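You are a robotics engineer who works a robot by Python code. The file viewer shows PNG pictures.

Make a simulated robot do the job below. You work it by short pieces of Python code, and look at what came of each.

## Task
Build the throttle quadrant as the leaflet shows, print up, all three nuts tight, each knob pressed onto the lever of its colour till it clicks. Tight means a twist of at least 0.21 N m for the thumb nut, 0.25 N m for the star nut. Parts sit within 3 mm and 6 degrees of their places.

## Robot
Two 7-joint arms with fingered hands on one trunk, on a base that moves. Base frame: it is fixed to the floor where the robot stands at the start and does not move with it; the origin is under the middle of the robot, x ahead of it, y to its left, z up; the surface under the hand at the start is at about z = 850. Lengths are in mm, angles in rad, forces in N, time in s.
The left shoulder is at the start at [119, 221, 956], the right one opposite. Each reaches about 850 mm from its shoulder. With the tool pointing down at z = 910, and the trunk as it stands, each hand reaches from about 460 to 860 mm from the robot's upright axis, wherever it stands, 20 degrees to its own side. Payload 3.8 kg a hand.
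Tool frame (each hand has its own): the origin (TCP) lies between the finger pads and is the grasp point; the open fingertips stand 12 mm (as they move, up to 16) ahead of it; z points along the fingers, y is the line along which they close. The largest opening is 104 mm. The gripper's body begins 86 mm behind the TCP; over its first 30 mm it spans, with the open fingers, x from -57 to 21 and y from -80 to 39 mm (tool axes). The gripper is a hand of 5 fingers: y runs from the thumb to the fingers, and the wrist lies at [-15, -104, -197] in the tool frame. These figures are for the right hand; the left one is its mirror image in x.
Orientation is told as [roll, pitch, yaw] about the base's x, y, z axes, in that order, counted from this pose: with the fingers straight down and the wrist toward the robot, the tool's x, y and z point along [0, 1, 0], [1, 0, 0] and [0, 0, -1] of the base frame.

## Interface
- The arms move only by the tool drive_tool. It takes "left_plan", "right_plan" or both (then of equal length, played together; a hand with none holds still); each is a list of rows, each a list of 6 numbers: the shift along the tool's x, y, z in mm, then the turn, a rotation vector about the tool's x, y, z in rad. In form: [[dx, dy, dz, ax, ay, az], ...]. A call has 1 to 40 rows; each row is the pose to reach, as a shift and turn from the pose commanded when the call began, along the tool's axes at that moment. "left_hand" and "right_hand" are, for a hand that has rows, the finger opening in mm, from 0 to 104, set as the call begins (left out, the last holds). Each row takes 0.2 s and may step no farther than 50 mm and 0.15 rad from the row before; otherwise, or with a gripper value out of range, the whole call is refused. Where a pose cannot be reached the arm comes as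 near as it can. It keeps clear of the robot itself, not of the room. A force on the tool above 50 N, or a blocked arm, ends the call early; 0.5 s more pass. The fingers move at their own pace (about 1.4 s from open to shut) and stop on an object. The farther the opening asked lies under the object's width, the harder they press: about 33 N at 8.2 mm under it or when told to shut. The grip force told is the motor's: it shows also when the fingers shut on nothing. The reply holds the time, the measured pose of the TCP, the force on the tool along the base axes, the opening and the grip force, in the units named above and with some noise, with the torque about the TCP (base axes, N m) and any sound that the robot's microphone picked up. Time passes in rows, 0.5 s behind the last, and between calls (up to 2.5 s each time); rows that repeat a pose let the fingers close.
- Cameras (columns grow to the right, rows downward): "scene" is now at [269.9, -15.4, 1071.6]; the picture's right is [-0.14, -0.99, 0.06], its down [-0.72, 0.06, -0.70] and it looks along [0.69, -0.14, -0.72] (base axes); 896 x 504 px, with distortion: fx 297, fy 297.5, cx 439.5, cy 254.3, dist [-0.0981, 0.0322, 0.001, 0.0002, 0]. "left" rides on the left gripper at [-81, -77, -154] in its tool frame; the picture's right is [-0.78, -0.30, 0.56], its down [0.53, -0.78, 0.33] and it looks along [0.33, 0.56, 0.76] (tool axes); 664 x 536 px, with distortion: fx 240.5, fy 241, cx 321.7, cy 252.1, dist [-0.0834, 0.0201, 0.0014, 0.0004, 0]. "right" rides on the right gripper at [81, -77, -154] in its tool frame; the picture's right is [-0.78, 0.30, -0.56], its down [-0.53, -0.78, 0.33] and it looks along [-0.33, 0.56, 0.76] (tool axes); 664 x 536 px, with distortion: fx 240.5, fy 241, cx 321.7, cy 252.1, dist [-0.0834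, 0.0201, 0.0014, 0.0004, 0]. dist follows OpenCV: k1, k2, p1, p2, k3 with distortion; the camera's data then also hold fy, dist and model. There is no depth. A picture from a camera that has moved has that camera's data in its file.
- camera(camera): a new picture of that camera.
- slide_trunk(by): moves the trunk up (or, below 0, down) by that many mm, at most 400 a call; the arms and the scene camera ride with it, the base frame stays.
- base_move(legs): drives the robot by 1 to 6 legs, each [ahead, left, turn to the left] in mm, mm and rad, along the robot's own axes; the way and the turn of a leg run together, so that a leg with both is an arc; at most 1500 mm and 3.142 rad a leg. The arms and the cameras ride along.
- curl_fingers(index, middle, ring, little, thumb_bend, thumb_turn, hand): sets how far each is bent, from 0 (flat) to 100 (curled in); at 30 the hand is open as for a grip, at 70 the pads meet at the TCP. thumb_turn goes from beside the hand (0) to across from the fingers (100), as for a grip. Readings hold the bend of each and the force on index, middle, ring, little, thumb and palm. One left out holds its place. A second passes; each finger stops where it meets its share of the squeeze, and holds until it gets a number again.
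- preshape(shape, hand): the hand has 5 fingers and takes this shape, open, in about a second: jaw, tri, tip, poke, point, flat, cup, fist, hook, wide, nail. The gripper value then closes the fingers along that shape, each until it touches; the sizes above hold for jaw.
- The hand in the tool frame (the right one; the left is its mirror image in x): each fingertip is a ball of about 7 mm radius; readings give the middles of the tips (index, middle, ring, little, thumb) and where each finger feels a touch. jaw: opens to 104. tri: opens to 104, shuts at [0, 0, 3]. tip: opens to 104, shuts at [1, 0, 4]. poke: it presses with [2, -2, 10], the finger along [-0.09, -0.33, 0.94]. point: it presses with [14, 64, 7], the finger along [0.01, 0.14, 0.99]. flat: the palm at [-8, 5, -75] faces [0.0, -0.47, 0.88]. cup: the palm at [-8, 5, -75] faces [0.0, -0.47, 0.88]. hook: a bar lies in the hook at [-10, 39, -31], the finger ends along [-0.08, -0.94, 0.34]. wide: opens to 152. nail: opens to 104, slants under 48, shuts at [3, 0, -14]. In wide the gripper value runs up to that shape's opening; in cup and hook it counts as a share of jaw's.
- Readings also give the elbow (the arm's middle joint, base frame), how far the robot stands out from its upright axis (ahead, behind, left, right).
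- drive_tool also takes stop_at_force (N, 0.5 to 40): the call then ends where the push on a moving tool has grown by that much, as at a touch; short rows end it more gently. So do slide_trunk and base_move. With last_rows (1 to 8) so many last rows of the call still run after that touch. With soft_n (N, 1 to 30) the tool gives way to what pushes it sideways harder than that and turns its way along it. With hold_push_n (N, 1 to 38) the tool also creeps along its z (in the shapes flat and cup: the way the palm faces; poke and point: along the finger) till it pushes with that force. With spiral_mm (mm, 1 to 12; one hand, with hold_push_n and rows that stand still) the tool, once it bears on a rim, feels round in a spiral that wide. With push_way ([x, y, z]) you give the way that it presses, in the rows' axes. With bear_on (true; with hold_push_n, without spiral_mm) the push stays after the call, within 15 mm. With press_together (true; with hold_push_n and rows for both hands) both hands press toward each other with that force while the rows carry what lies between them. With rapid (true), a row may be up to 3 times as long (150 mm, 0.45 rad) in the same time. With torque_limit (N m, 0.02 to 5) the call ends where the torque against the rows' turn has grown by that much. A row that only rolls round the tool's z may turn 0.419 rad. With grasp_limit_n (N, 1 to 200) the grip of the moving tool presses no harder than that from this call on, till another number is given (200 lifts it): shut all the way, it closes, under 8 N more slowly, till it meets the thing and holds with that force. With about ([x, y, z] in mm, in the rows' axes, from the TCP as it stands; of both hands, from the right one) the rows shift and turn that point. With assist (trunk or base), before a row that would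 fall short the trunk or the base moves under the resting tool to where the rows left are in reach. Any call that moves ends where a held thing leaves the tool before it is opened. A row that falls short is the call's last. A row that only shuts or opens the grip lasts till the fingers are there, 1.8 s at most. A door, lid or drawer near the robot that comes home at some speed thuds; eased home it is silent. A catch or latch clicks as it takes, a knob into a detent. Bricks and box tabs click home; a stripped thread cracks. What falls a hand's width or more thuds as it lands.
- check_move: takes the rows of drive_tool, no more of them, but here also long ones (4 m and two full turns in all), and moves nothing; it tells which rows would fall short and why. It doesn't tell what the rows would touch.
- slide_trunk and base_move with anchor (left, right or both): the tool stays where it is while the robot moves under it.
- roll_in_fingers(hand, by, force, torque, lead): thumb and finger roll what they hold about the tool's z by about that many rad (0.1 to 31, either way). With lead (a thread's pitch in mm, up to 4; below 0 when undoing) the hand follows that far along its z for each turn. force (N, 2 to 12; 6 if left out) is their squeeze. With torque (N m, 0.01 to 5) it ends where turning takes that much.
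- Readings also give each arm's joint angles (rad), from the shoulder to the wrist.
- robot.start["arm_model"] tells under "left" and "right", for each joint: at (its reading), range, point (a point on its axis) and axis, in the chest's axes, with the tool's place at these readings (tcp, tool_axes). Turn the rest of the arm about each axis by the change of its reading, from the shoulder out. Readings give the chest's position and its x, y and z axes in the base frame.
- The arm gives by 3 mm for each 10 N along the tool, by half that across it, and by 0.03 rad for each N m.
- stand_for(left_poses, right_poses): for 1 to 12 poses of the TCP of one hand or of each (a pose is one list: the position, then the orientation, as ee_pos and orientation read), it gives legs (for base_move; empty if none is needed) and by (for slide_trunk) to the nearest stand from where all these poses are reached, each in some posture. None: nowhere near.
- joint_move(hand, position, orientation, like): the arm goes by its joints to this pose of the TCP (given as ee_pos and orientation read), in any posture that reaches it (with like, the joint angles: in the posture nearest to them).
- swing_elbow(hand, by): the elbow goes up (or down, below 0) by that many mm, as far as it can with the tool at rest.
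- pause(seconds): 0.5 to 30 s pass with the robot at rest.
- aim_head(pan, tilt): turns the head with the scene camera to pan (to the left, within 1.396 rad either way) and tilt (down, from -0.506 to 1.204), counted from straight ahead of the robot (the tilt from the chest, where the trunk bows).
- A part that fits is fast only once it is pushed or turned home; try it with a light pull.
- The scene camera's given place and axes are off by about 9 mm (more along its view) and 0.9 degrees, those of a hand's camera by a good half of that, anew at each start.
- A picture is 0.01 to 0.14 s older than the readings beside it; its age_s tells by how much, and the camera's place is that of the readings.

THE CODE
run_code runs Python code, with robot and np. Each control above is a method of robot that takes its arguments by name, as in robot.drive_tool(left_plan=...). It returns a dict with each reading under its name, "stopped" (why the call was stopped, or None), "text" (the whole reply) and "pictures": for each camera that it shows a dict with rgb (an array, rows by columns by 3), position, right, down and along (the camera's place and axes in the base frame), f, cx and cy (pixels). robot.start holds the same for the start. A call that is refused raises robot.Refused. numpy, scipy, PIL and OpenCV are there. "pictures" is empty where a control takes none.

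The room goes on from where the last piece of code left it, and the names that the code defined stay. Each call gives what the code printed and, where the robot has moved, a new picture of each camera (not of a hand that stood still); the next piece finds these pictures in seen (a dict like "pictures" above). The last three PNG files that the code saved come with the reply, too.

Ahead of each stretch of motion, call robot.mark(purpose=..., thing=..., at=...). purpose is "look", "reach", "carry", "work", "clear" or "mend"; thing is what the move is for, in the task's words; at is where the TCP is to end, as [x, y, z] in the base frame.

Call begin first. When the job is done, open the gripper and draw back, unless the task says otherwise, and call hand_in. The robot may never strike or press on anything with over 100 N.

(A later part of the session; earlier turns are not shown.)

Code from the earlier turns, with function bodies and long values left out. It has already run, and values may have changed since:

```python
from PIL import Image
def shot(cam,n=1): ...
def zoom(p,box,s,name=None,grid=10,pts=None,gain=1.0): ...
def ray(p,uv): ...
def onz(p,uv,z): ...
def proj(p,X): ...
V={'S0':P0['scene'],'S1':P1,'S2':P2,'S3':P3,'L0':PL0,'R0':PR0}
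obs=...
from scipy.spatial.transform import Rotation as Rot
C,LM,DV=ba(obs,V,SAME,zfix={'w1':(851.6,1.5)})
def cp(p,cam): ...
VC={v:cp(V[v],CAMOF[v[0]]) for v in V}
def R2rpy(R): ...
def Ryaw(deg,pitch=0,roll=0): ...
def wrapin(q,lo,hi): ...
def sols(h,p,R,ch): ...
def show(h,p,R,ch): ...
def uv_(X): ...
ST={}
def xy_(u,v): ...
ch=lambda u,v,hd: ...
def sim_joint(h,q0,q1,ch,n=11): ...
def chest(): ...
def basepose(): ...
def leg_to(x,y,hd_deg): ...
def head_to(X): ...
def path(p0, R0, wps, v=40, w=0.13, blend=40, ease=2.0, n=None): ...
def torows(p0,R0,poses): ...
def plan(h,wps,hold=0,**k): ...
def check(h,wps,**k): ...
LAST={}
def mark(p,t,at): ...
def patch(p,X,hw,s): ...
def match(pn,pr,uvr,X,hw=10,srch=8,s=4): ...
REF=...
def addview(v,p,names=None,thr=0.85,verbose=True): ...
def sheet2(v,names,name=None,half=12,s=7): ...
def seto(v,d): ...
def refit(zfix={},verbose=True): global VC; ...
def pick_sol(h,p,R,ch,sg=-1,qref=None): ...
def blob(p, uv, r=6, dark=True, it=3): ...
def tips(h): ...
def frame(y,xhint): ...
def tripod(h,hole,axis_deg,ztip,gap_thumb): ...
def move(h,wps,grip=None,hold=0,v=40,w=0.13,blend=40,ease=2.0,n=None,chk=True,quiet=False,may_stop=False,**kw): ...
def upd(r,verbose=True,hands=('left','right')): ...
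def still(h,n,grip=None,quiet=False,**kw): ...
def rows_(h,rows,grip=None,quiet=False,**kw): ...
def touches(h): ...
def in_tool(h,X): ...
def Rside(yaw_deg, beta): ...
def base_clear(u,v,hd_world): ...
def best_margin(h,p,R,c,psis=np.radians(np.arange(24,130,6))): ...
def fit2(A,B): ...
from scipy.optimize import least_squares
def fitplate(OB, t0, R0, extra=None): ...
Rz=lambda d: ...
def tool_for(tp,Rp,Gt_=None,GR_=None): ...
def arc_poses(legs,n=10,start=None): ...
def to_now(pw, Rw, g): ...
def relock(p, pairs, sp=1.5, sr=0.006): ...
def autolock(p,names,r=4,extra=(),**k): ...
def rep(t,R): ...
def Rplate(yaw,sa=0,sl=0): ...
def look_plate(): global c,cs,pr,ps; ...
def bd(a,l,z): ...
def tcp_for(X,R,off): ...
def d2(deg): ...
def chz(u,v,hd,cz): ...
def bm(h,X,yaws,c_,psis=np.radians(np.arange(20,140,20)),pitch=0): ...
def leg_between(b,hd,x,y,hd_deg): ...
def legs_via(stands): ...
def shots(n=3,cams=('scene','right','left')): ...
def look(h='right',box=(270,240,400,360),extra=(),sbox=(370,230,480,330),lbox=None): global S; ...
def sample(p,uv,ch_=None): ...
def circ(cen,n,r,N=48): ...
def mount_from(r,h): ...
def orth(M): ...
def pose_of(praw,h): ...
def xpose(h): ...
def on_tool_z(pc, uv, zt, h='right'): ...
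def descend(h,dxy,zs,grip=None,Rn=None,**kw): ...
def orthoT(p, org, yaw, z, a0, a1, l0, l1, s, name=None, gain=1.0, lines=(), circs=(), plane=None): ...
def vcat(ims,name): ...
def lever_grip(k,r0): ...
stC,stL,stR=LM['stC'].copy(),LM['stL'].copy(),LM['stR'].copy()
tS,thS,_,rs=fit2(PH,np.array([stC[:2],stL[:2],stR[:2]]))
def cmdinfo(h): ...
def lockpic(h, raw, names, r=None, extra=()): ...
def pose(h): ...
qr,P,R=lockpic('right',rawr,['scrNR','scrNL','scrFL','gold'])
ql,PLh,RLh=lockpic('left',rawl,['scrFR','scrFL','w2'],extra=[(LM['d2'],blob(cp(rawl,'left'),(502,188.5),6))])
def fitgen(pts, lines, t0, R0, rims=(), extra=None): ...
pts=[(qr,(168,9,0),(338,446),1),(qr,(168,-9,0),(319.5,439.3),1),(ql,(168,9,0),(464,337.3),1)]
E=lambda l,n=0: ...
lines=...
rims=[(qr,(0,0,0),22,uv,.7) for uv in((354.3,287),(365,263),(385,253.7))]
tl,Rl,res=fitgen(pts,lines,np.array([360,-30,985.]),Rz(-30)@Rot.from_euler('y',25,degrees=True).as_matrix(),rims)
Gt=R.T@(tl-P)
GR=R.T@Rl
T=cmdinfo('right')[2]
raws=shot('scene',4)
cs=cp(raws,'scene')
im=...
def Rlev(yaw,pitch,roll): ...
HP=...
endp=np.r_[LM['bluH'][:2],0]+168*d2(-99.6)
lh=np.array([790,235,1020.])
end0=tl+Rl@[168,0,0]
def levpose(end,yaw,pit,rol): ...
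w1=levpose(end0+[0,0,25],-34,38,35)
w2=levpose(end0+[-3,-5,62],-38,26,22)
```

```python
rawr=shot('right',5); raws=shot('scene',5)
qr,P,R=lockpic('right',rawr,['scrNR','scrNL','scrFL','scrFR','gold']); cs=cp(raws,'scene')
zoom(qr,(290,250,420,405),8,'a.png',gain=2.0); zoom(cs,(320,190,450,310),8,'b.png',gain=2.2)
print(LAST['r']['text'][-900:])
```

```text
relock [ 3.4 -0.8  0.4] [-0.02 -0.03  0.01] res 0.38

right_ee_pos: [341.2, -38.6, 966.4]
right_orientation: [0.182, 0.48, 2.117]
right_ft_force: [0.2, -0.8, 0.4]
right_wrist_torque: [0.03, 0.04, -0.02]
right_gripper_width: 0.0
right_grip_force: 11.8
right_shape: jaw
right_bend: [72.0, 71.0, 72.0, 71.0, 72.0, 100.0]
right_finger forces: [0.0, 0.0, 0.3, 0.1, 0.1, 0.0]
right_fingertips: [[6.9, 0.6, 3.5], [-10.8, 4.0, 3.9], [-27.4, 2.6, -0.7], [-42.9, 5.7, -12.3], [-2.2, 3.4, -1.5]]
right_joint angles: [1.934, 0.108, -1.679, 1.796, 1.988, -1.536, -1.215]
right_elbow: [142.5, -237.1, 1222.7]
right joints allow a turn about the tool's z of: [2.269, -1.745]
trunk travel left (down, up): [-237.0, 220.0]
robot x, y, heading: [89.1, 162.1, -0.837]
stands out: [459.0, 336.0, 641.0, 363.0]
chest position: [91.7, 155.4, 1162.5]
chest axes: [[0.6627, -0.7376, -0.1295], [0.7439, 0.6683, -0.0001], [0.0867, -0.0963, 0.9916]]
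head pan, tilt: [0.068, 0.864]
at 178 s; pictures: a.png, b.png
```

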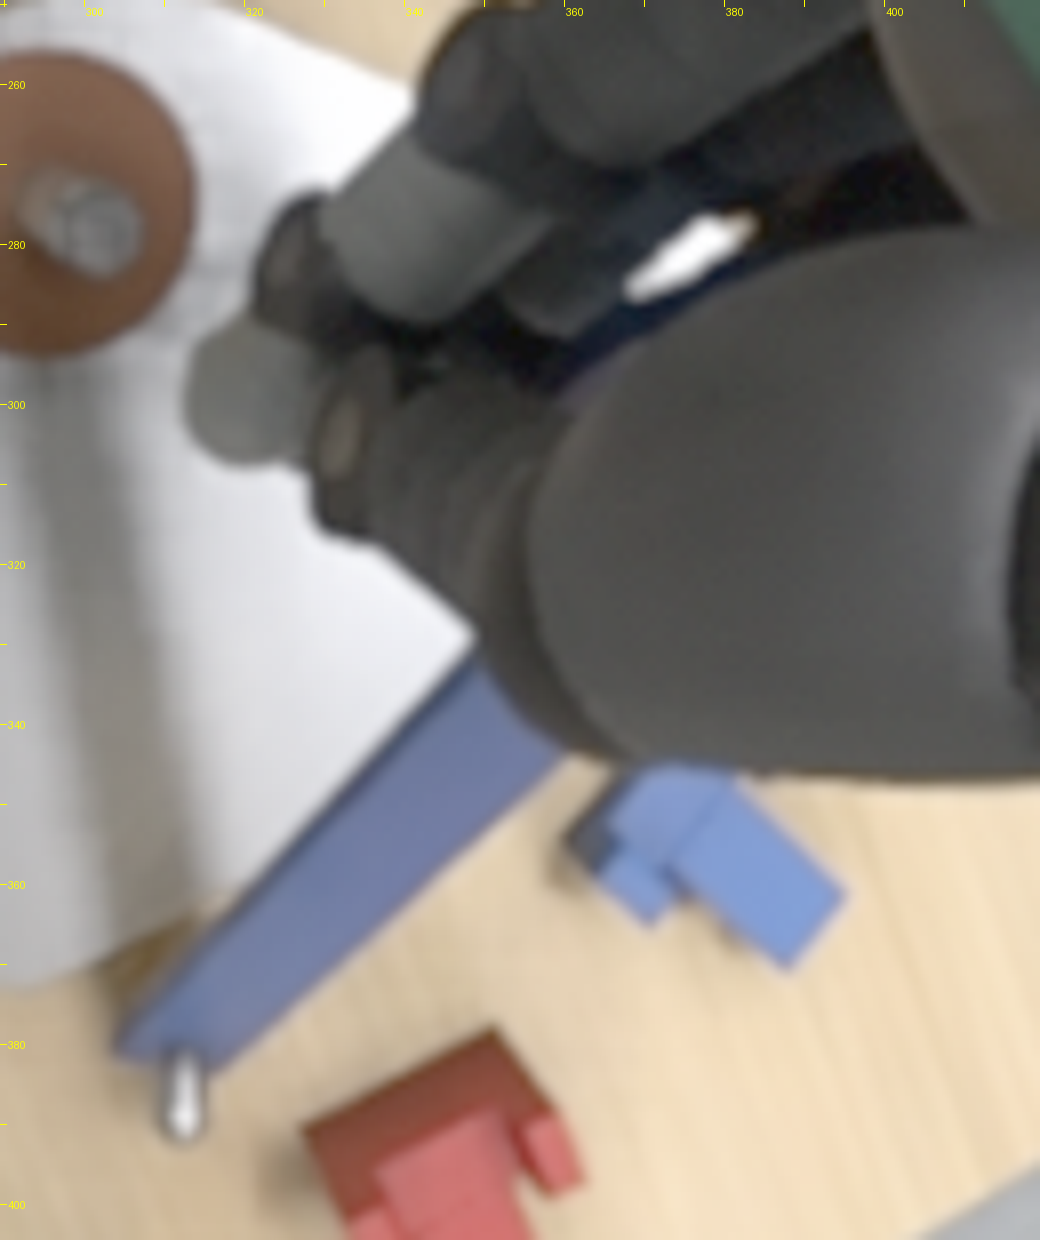

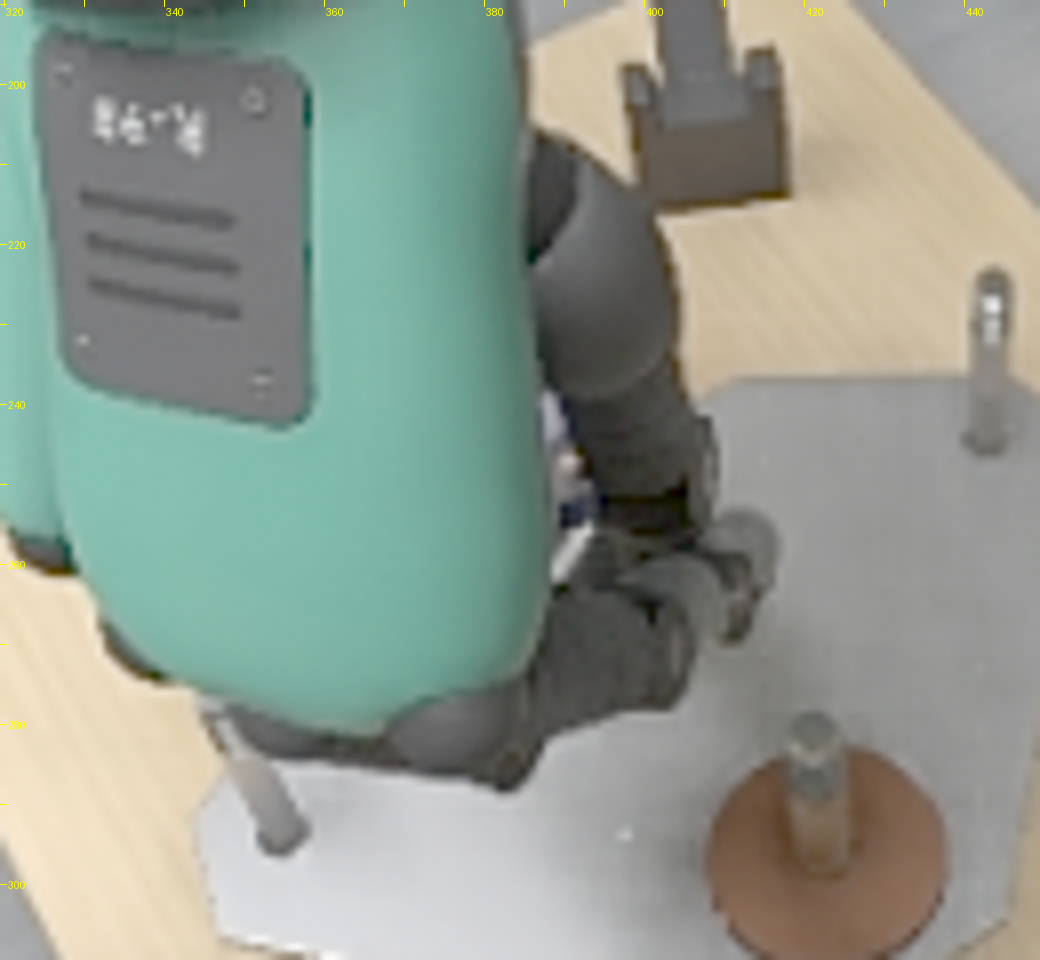

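```python
pts=[(qr,(168,9,0),(316.5,383.5),1),(qr,(168,-9,0),(305.5,382),.6),(qr,(168,-9,-6),(303,380),.6),(qr,(160,0,12),(312.5,390),.4)]
lines=[(qr,*E(9),(360,344),1),(qr,*E(-9),(349.7,332),1),(qr,*E(-9,-6),(348.5,329.5),1),(qr,*E(-9,-6),(320,360.5),1)]
rims=[(qr,(0,0,0),22,(359.5,299.5),.4),(qr,(0,0,-6),22,(358.5,295),.3),(qr,(0,0,-6),22,(385,281),.3)]
low=lambda t_,R_:[min((t_+R_@[168,l,-6])[2] for l in(-9,9))-869]
tl,Rl,res=fitgen(pts,lines,np.array([380,-20,1000.]),Rlev(-40,50,20),rims,low)
print(tl,Rot.from_matrix(Rl).as_euler('ZYX',degrees=True),res.round(1)); end0=tl+Rl@[168,0,0]; print('end',end0)
Gt=R.T@(tl-P); GR=R.T@Rl; print('in tool',Gt,GR)
print('hand pts in lever',((HP-Gt)@GR).round(0))
tob=lambda X:(np.array(X)-np.r_[tS,0])@Rz(np.degrees(thS))
print('board coords hub',tob(tl),'end',tob(end0),'tcp',tob(P))
W=[tl+Rl@np.array(x,float) for x in[(a,l,n) for a in range(24,169,8) for l in(-9,9) for n in(0,-6)]]
Pp=np.r_[W,circ(tl,Rl[:,2],22),circ(tl-6*Rl[:,2],Rl[:,2],22)]
zoom(qr,(290,250,420,405),6,'a.png',gain=2.0,pts=proj(qr,Pp)); zoom(cs,(320,190,450,310),6,'b.png',gain=2.2,pts=proj(cs,Pp))
```

```text
[361.4   -7.2  993.48] [-47.27  45.53  -5.93] [ 1.3  0.4 -1.5  0.7 -0.  -1.4  0.3  1.1  0.5  1.1 -1.5 -0.9  0.7 -0.1 -0.5 -0.2]
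end [441.26 -93.65 873.6 ]
in tool [-26.22   5.76 -35.44] [[-0.31 -0.93 -0.18]
 [-0.28  0.27 -0.92]
 [ 0.91 -0.23 -0.35]]
hand pts in lever [[ -18.  -20.  -43.]
 [ -13.   -4.  -42.]
 [  -7.   12.  -37.]
 [  -7.   31.  -26.]
 [   8.  -31.  -32.]
 [  13.  -15.  -30.]
 [  16.    2.  -26.]
 [  13.   18.  -16.]
 [  26.  -40.  -15.]
 [  32.  -24.  -13.]
 [  34.   -9.   -8.]
 [  27.    8.   -2.]
 [  25.  -31.  -14.]
 [   9.  -34.   15.]
 [-119.   -3.  155.]
 [-117.  -95.   98.]]
board coords hub [ 30.15  40.61 993.48] end [123.33 -31.29 873.6 ] tcp [ 18.22   5.25 969.31]
at 178 s; pictures: a.png, b.png
```

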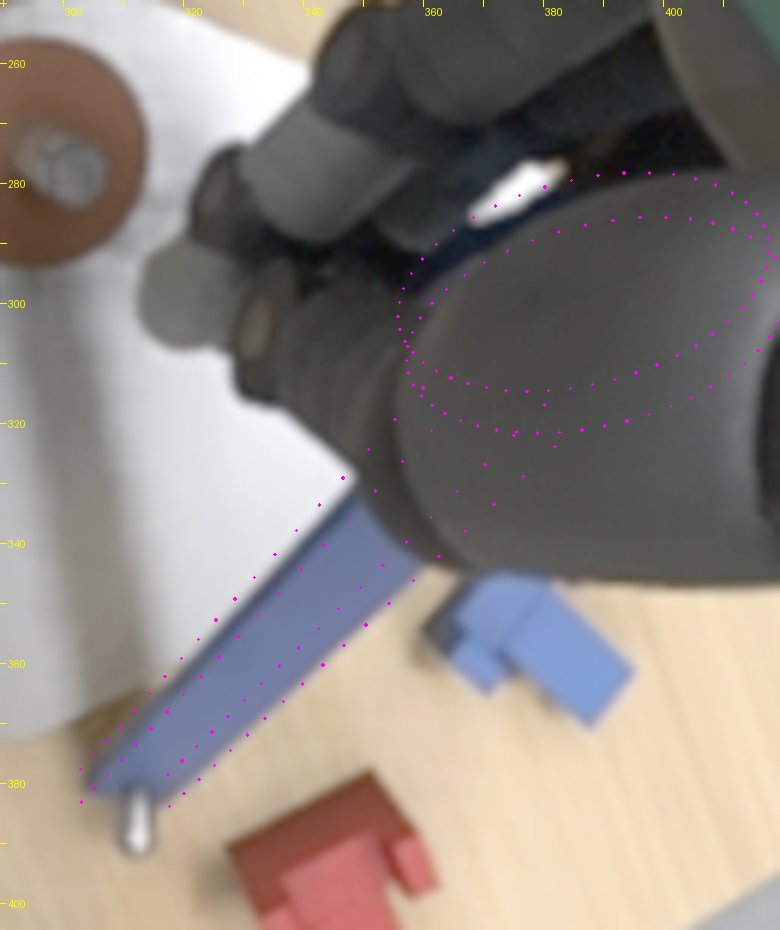

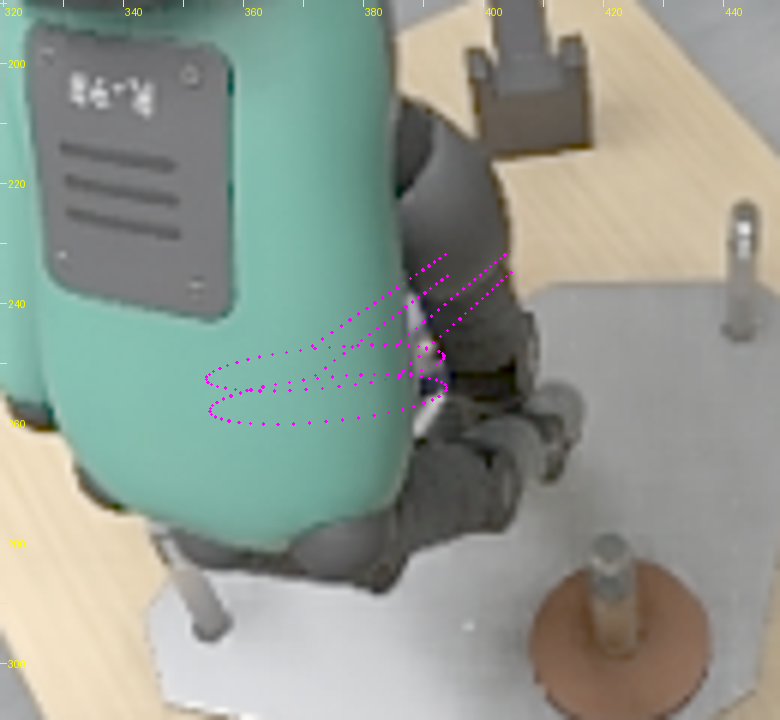

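```python
p,Rt=pose('right'); lat=d2(-47.3+90)
tg=p+lat*10+[0,0,915-p[2]]
mark('mend','blue lever',tg)
r=move('right',[(p+lat*9+[0,0,-22],Rt),(tg,Rt)],v=5,blend=5,stop_at_force=5)
S=shots(3,('scene','right'))
zoom(S['right'],(230,200,460,480),4,'a.png',gain=1.8); zoom(S['scene'],(320,190,470,330),7,'b.png',gain=1.6)
```

```text
t180.8 right [350.  -30.6 915.3] [ 10.3  27.5 121.3] F [-0.2, 0.9, 0.7] T [0.0, 0.03, 0.05] w 0.0 g 21.2 ff [0.0, 0.0, 0.8, 0.0, 0.3, 0.1] q [ 1.86  0.05 -1.77  1.76  1.91 -1.45 -1.22]
  >> right_touch: [-, -, [-27.8, 21.3, -46.7], -, -]
  >> right joints allow a turn about the tool's z of: [2.094, -1.396]
at 181 s; pictures: scene, right, a.png, b.png
```

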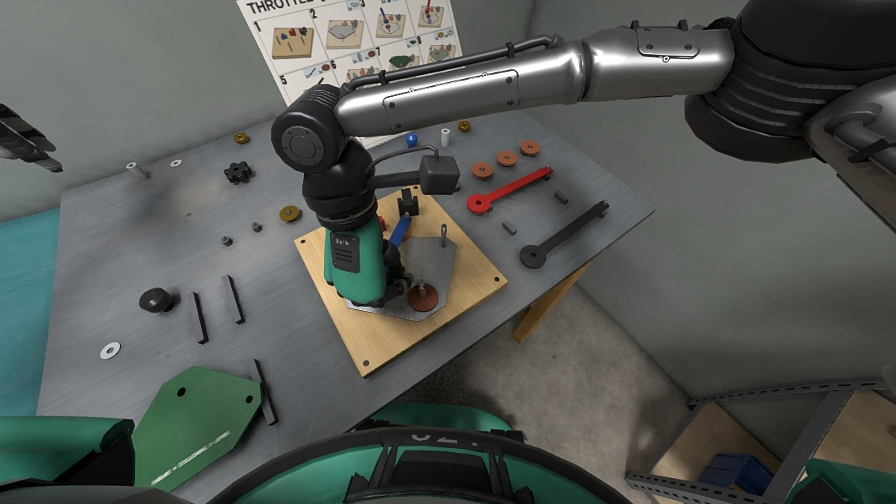

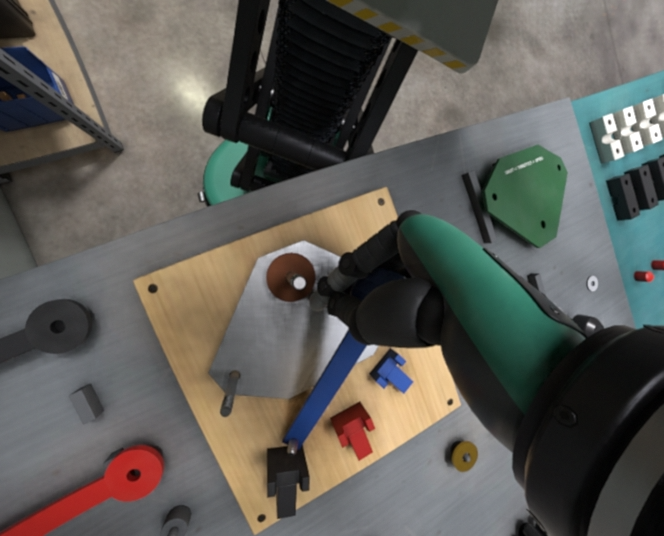

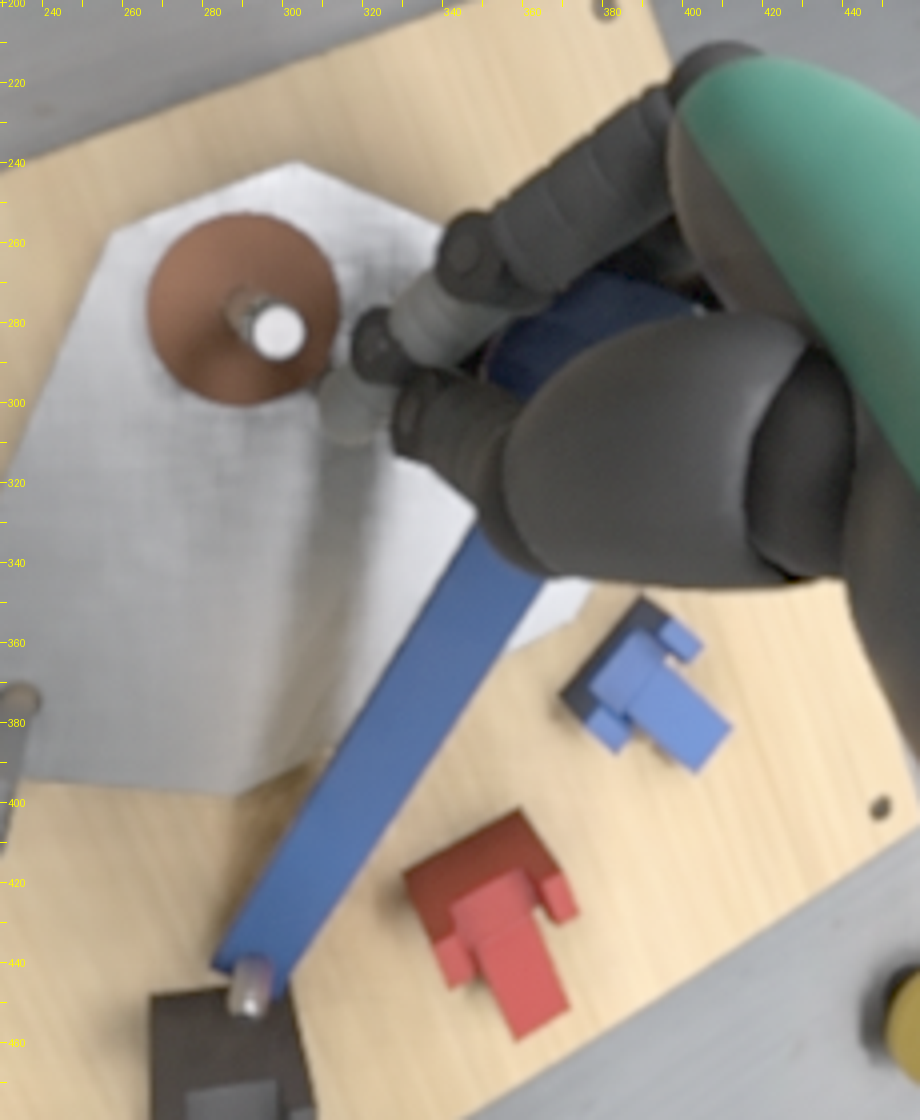

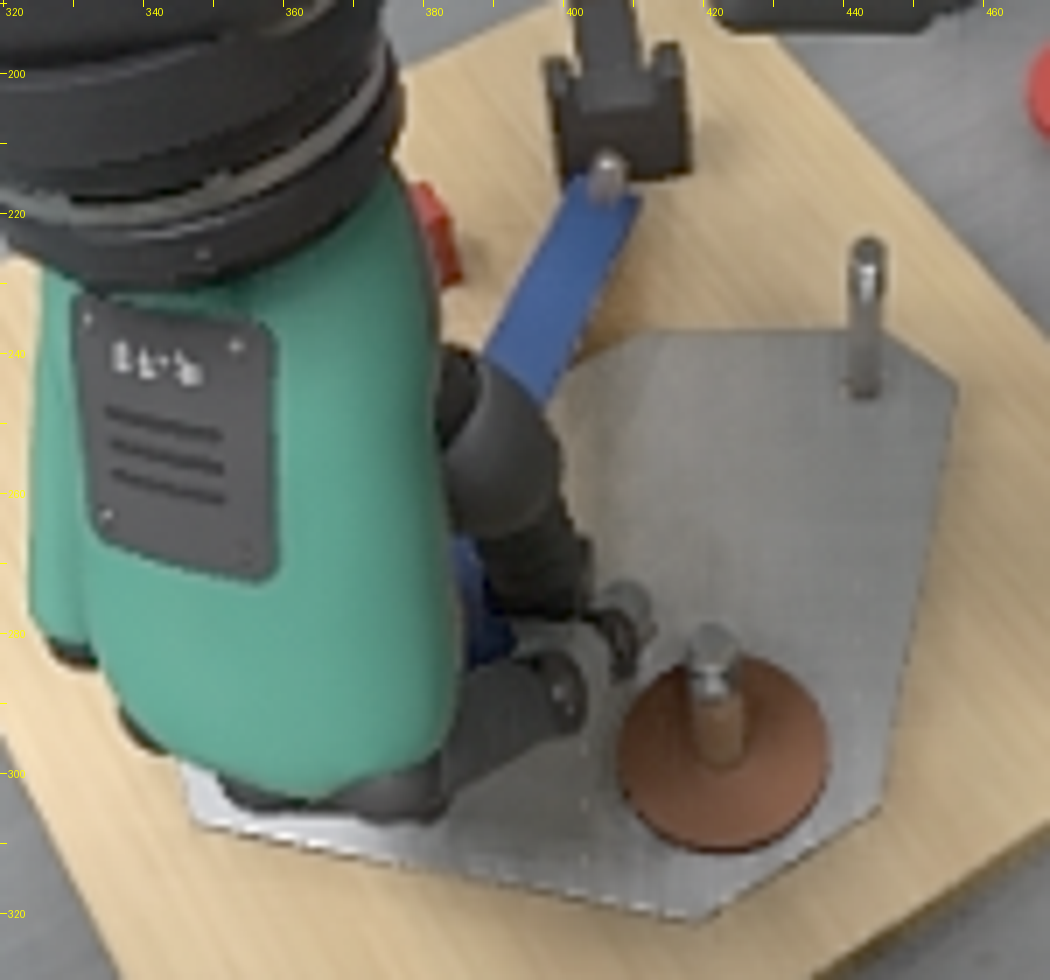

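```python
p,Rt=pose('right'); back=d2(-50+180); lat=d2(-50+90)
for k in(0,16,32):
    pp=p+back*k
    print(k,'L',[((stL-[0,0,dz]-pp)@Rt).round(0).tolist() for dz in(0,15,30)],'C',[((stC-[0,0,dz]-pp)@Rt).round(0).tolist() for dz in(0,15,30)])
print(Rt.round(2), back@Rt, lat@Rt)
```

```text
0 L [[-68.0, 16.0, -31.0], [-70.0, 23.0, -18.0], [-73.0, 30.0, -5.0]] C [[28.0, -2.0, -6.0], [25.0, 5.0, 7.0], [23.0, 12.0, 20.0]]
16 L [[-72.0, 2.0, -24.0], [-74.0, 9.0, -11.0], [-76.0, 16.0, 2.0]] C [[24.0, -16.0, 1.0], [22.0, -9.0, 14.0], [19.0, -2.0, 27.0]]
32 L [[-75.0, -12.0, -17.0], [-78.0, -5.0, -4.0], [-80.0, 2.0, 9.0]] C [[20.0, -30.0, 7.0], [18.0, -23.0, 21.0], [16.0, -16.0, 34.0]]
[[-0.88 -0.46  0.08]
 [-0.44  0.76 -0.48]
 [ 0.16 -0.46 -0.87]] [ 0.23  0.88 -0.42] [-0.96  0.13 -0.25]
at 181 s; pictures: scene
```

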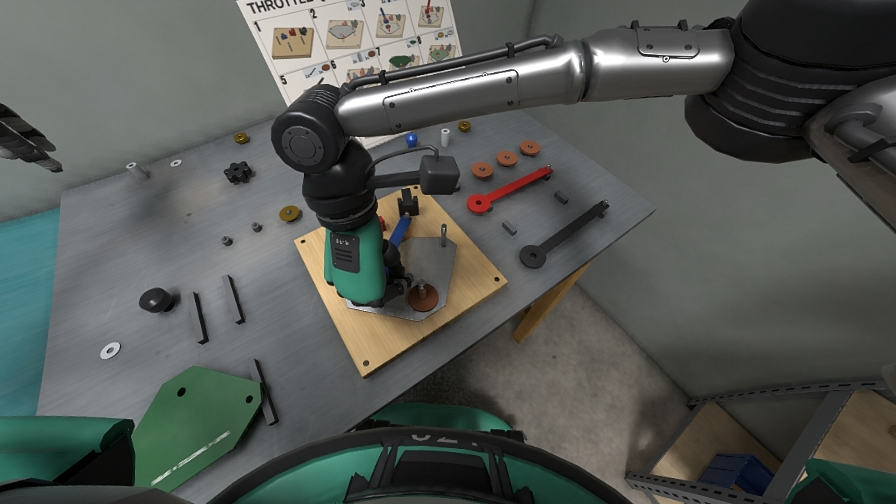

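```python
back=d2(122)
wps=[(p+back*4,Rt),(p+back*36+[0,0,1],Rt),(p+back*44+[0,0,55],Rt)]
rows=torows(p,Rt,[(p+back*b+[0,0,z],Rt) for b,z in((0,0),(1,0),(3,0),(7,0),(13,0),(20,0),(27,0),(34,1),(40,5),(44,15),(45,30),(45,45),(45,55))])
r=rows_('right',rows,grip=80)
S=shots(3,('scene','right'))
zoom(S['right'],(200,200,460,480),4,'a.png',gain=1.8); zoom(S['scene'],(320,190,470,330),7,'b.png',gain=1.6)
```

```text
t184.4 right [325.1   6.5 971.1] [ 10.3  27.3 121.2] F [0.5, 1.1, 0.1] T [0.01, -0.02, 0.03] w 78.2 g 0.1 ff [0.0, 0.1, 0.0, 0.1, 0.0, 0.0] q [ 1.93  0.04 -1.65  1.86  2.   -1.5  -1.09]
  >> right joints allow a turn about the tool's z of: [1.745, -1.222]
at 184 s; pictures: scene, right, a.png, b.png
```

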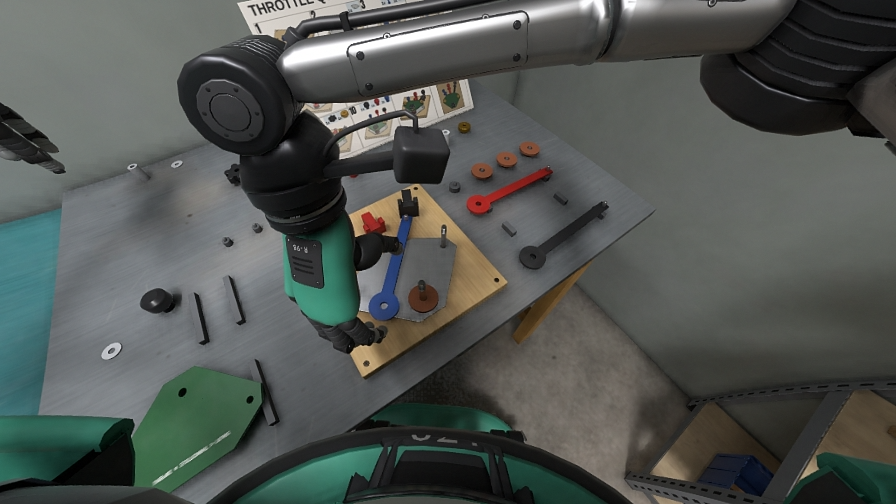

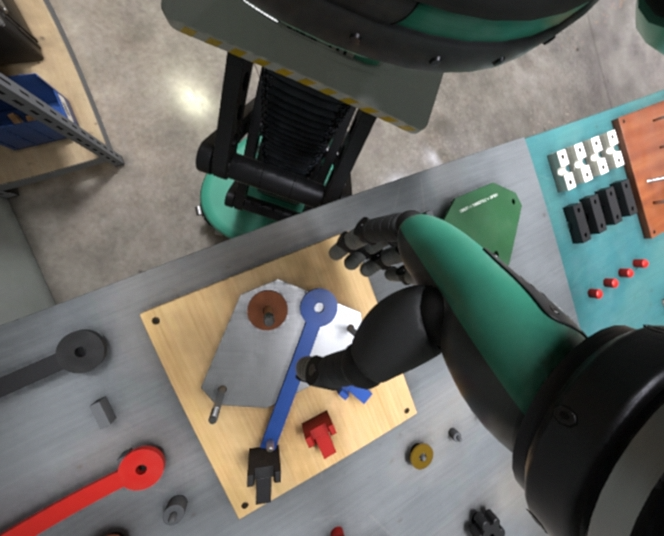

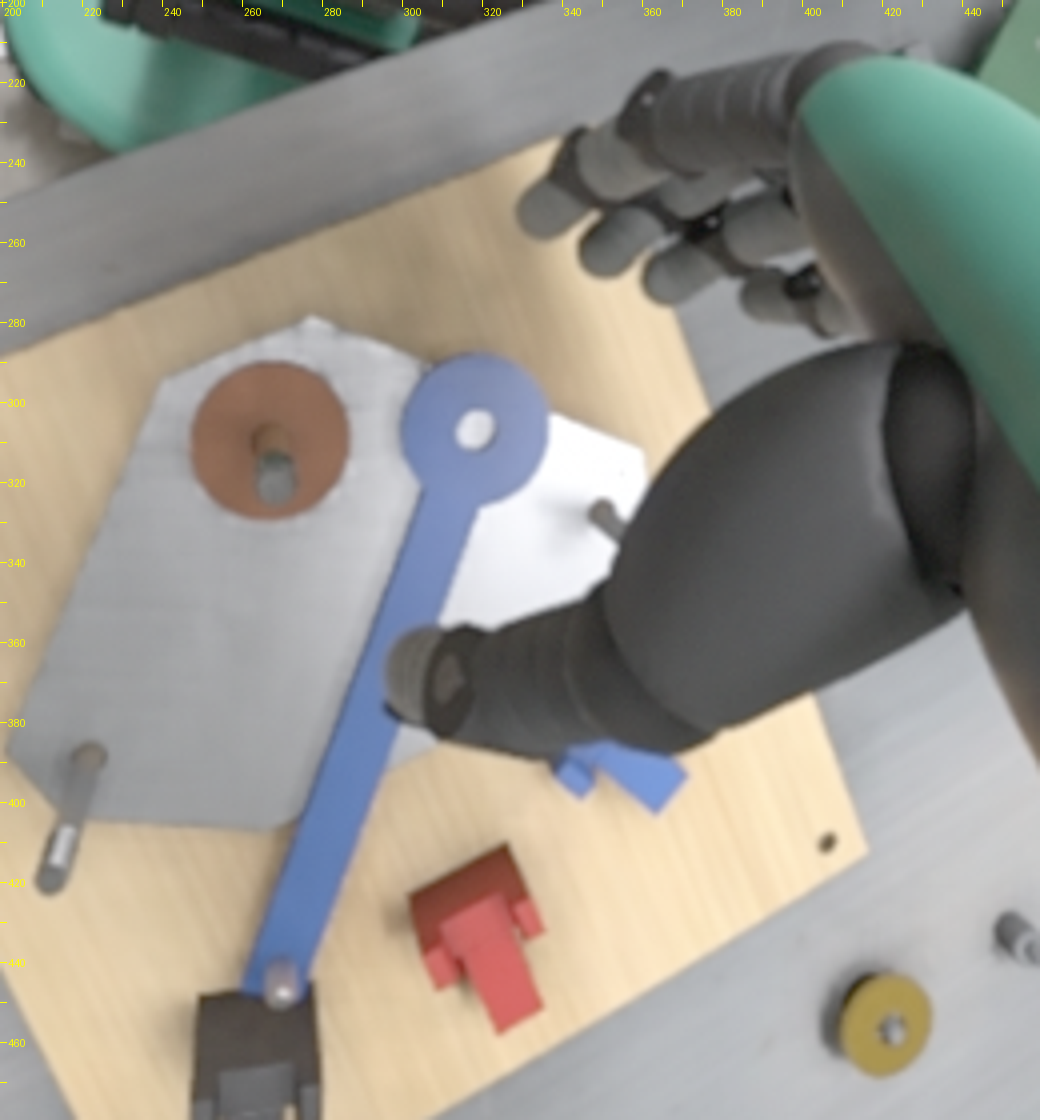

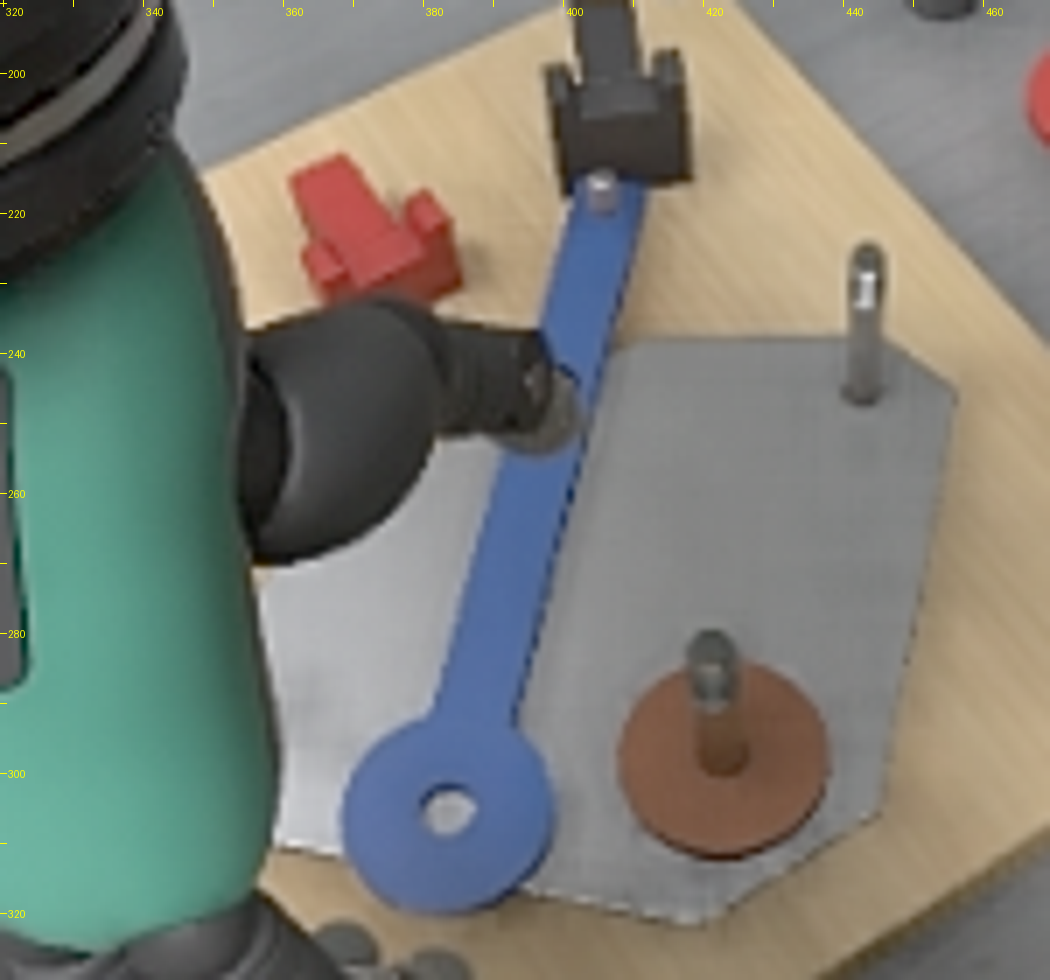

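```python
rawr=shot('right',5); raws=shot('scene',5)
qr,P,R=lockpic('right',rawr,['scrNR','scrFL','scrFR','gold','blkH']); cs=autolock(cp(raws,'scene'),['scrNL','scrNR','ch0','ch1','blkH'],4)
hb=onz(qr,(318.3,306.6),879); hs=onz(cs,(383.5,305.2),879); print(hb,hs)
vcat([orthoT(qr,hb,-50,879,-30,190,-30,30,6,gain=1.4,lines=(-9,9),circs=[(0,0,22),(0,0,5.4)]),orthoT(cs,hb,-50,879,-30,190,-30,30,6,gain=1.4,lines=(-9,9),circs=[(0,0,22),(0,0,5.4)])],'a.png')
mark('mend','blue lever',hb+67*d2(-50))
r=robot.preshape(shape='nail',hand='right'); LAST['r']=r; upd(r,True,('right',)); print(cmdinfo('right')[2].round(1), ST['right_bend'])
```

```text
relock [ 1.8 -1.2  0.5] [-0.01 -0.02 -0.  ] res 0.21
relock [-0.3 -1.   0.1] [0.05 0.   0.02] res 0.32
[352.3    6.67 879.  ] [353.4    7.11 879.  ]
t185.3 right [325.3   6.4 970.8] [ 10.3  27.3 121.2] F [0.1, -0.4, -0.2] T [0.02, 0.02, -0.03] w 97.5 g 0.1 ff [0.1, 0.0, 0.0, 0.1, 0.1, 0.0] q [ 1.93  0.04 -1.65  1.86  2.   -1.5  -1.09]
[[ -0.   56.    3.3]
 [ -9.   -4.  -46.4]
 [-25.   -7.1 -54.2]
 [-37.1  -8.2 -60.6]
 [ -0.  -59.3   2.3]] [31.0, 90.0, 92.0, 93.0, 33.0, 98.0]
at 187 s; pictures: scene, right, a.png
```

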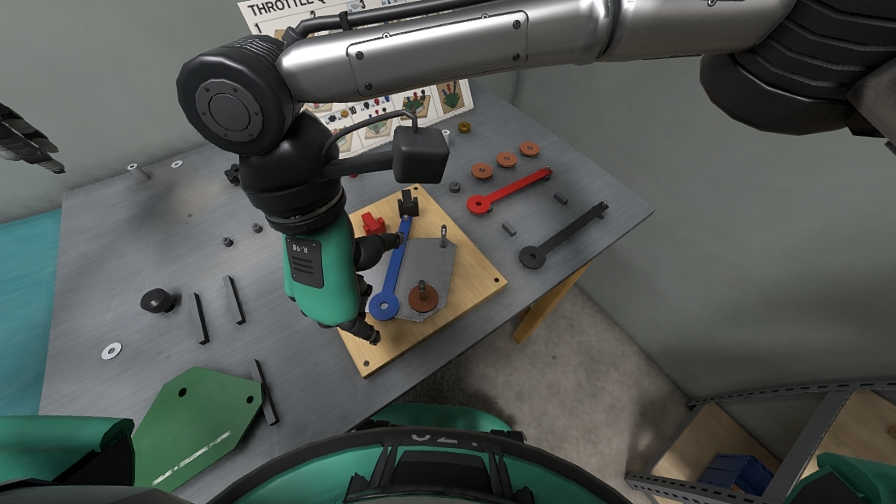

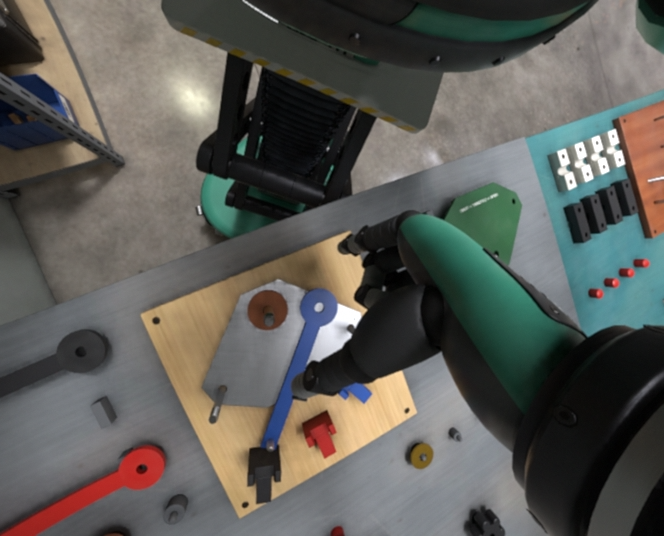

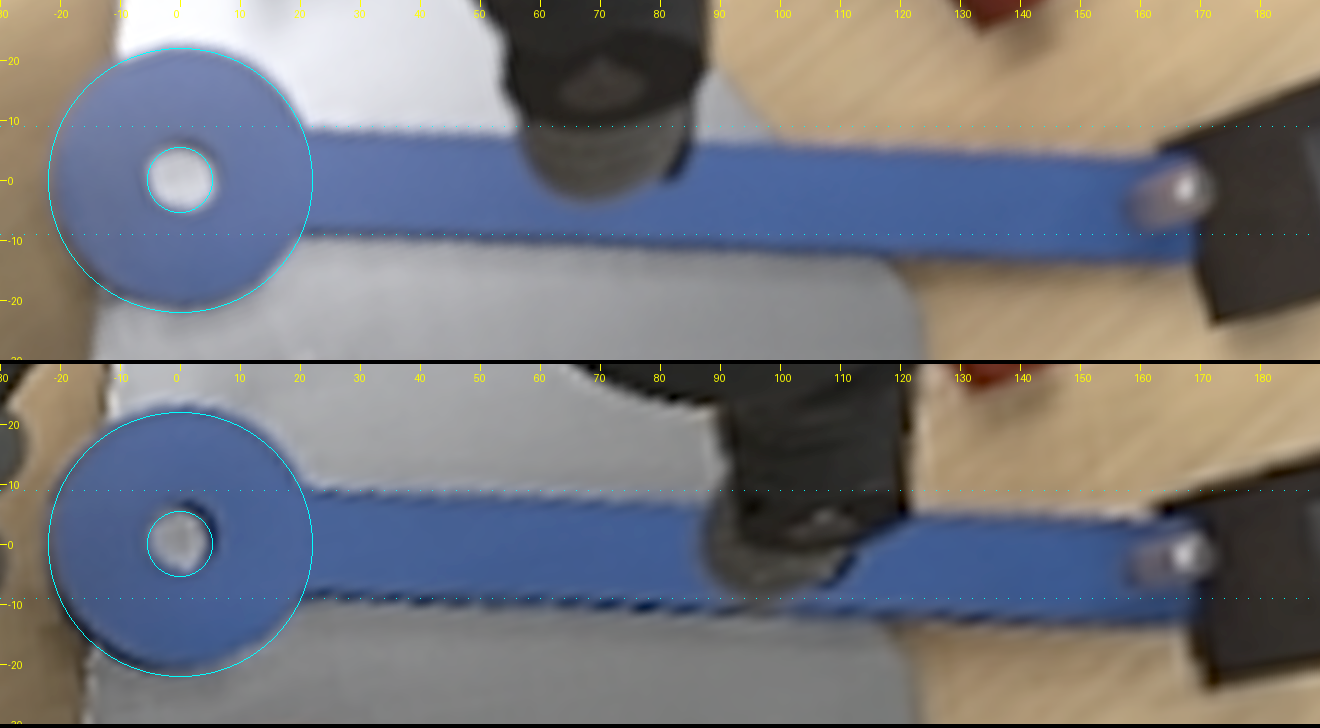

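```python
hub=np.array([352.6,6.9,879]); ldir=-51.7
Rg=Ryaw(ldir+90); cm=hub+67*d2(ldir)
g=tcp_for(np.r_[cm[:2],893],Rg,[1.5,-1,0]); print(g)
mark('reach','blue lever',g-[0,0,15])
r=move('right',[(np.r_[g[:2]+[-8,8],950],Ryaw(48,3)),(g,Rg)],grip=30,v=25,w=.14,blend=25,hold=1)
print(cmdinfo('right')[2].round(1), ST['right_bend'])
rawr=shot('right',5); qr,P,R=lockpic('right',rawr,['scrNR','scrFL','scrFR','scrNL','gold']); print(P,cmdinfo('right')[0])
zoom(qr,(230,230,430,400),6,'a.png',gain=1.5,pts=proj(qr,np.r_[P+cmdinfo('right')[2]@R.T,[hub,cm]]))
zoom(shot('scene',3),(320,190,470,330),7,'b.png',gain=1.6)
```

```text
[395.84 -46.24 893.  ]
t190.7 right [396.8 -45.8 892.8] [ 0.1  0.1 38.4] F [-0.4, -0.1, -0.4] T [0.0, 0.02, 0.02] w 30.4 g 0.1 ff [0.0, 0.1, 0.0, 0.0, 0.1, 0.0] q [ 1.8   0.47 -1.86  1.99  1.55 -0.67 -0.  ]
  >> right joints allow a turn about the tool's z of: [2.793, -2.967]
[[  1.8  23.1 -13.9]
 [ -9.2  -4.3 -46.9]
 [-25.1  -7.  -54.9]
 [-35.9  -7.9 -61.9]
 [  1.8 -23.1 -14.9]] [70.0, 93.0, 95.0, 96.0, 50.0, 100.0]
relock [-0.9  0.9 -0.5] [ 0.    0.01 -0.  ] res 0.17
[395.67 -45.31 894.43] [395.58 -45.8  892.92]
at 191 s; pictures: scene, right, a.png, b.png
```

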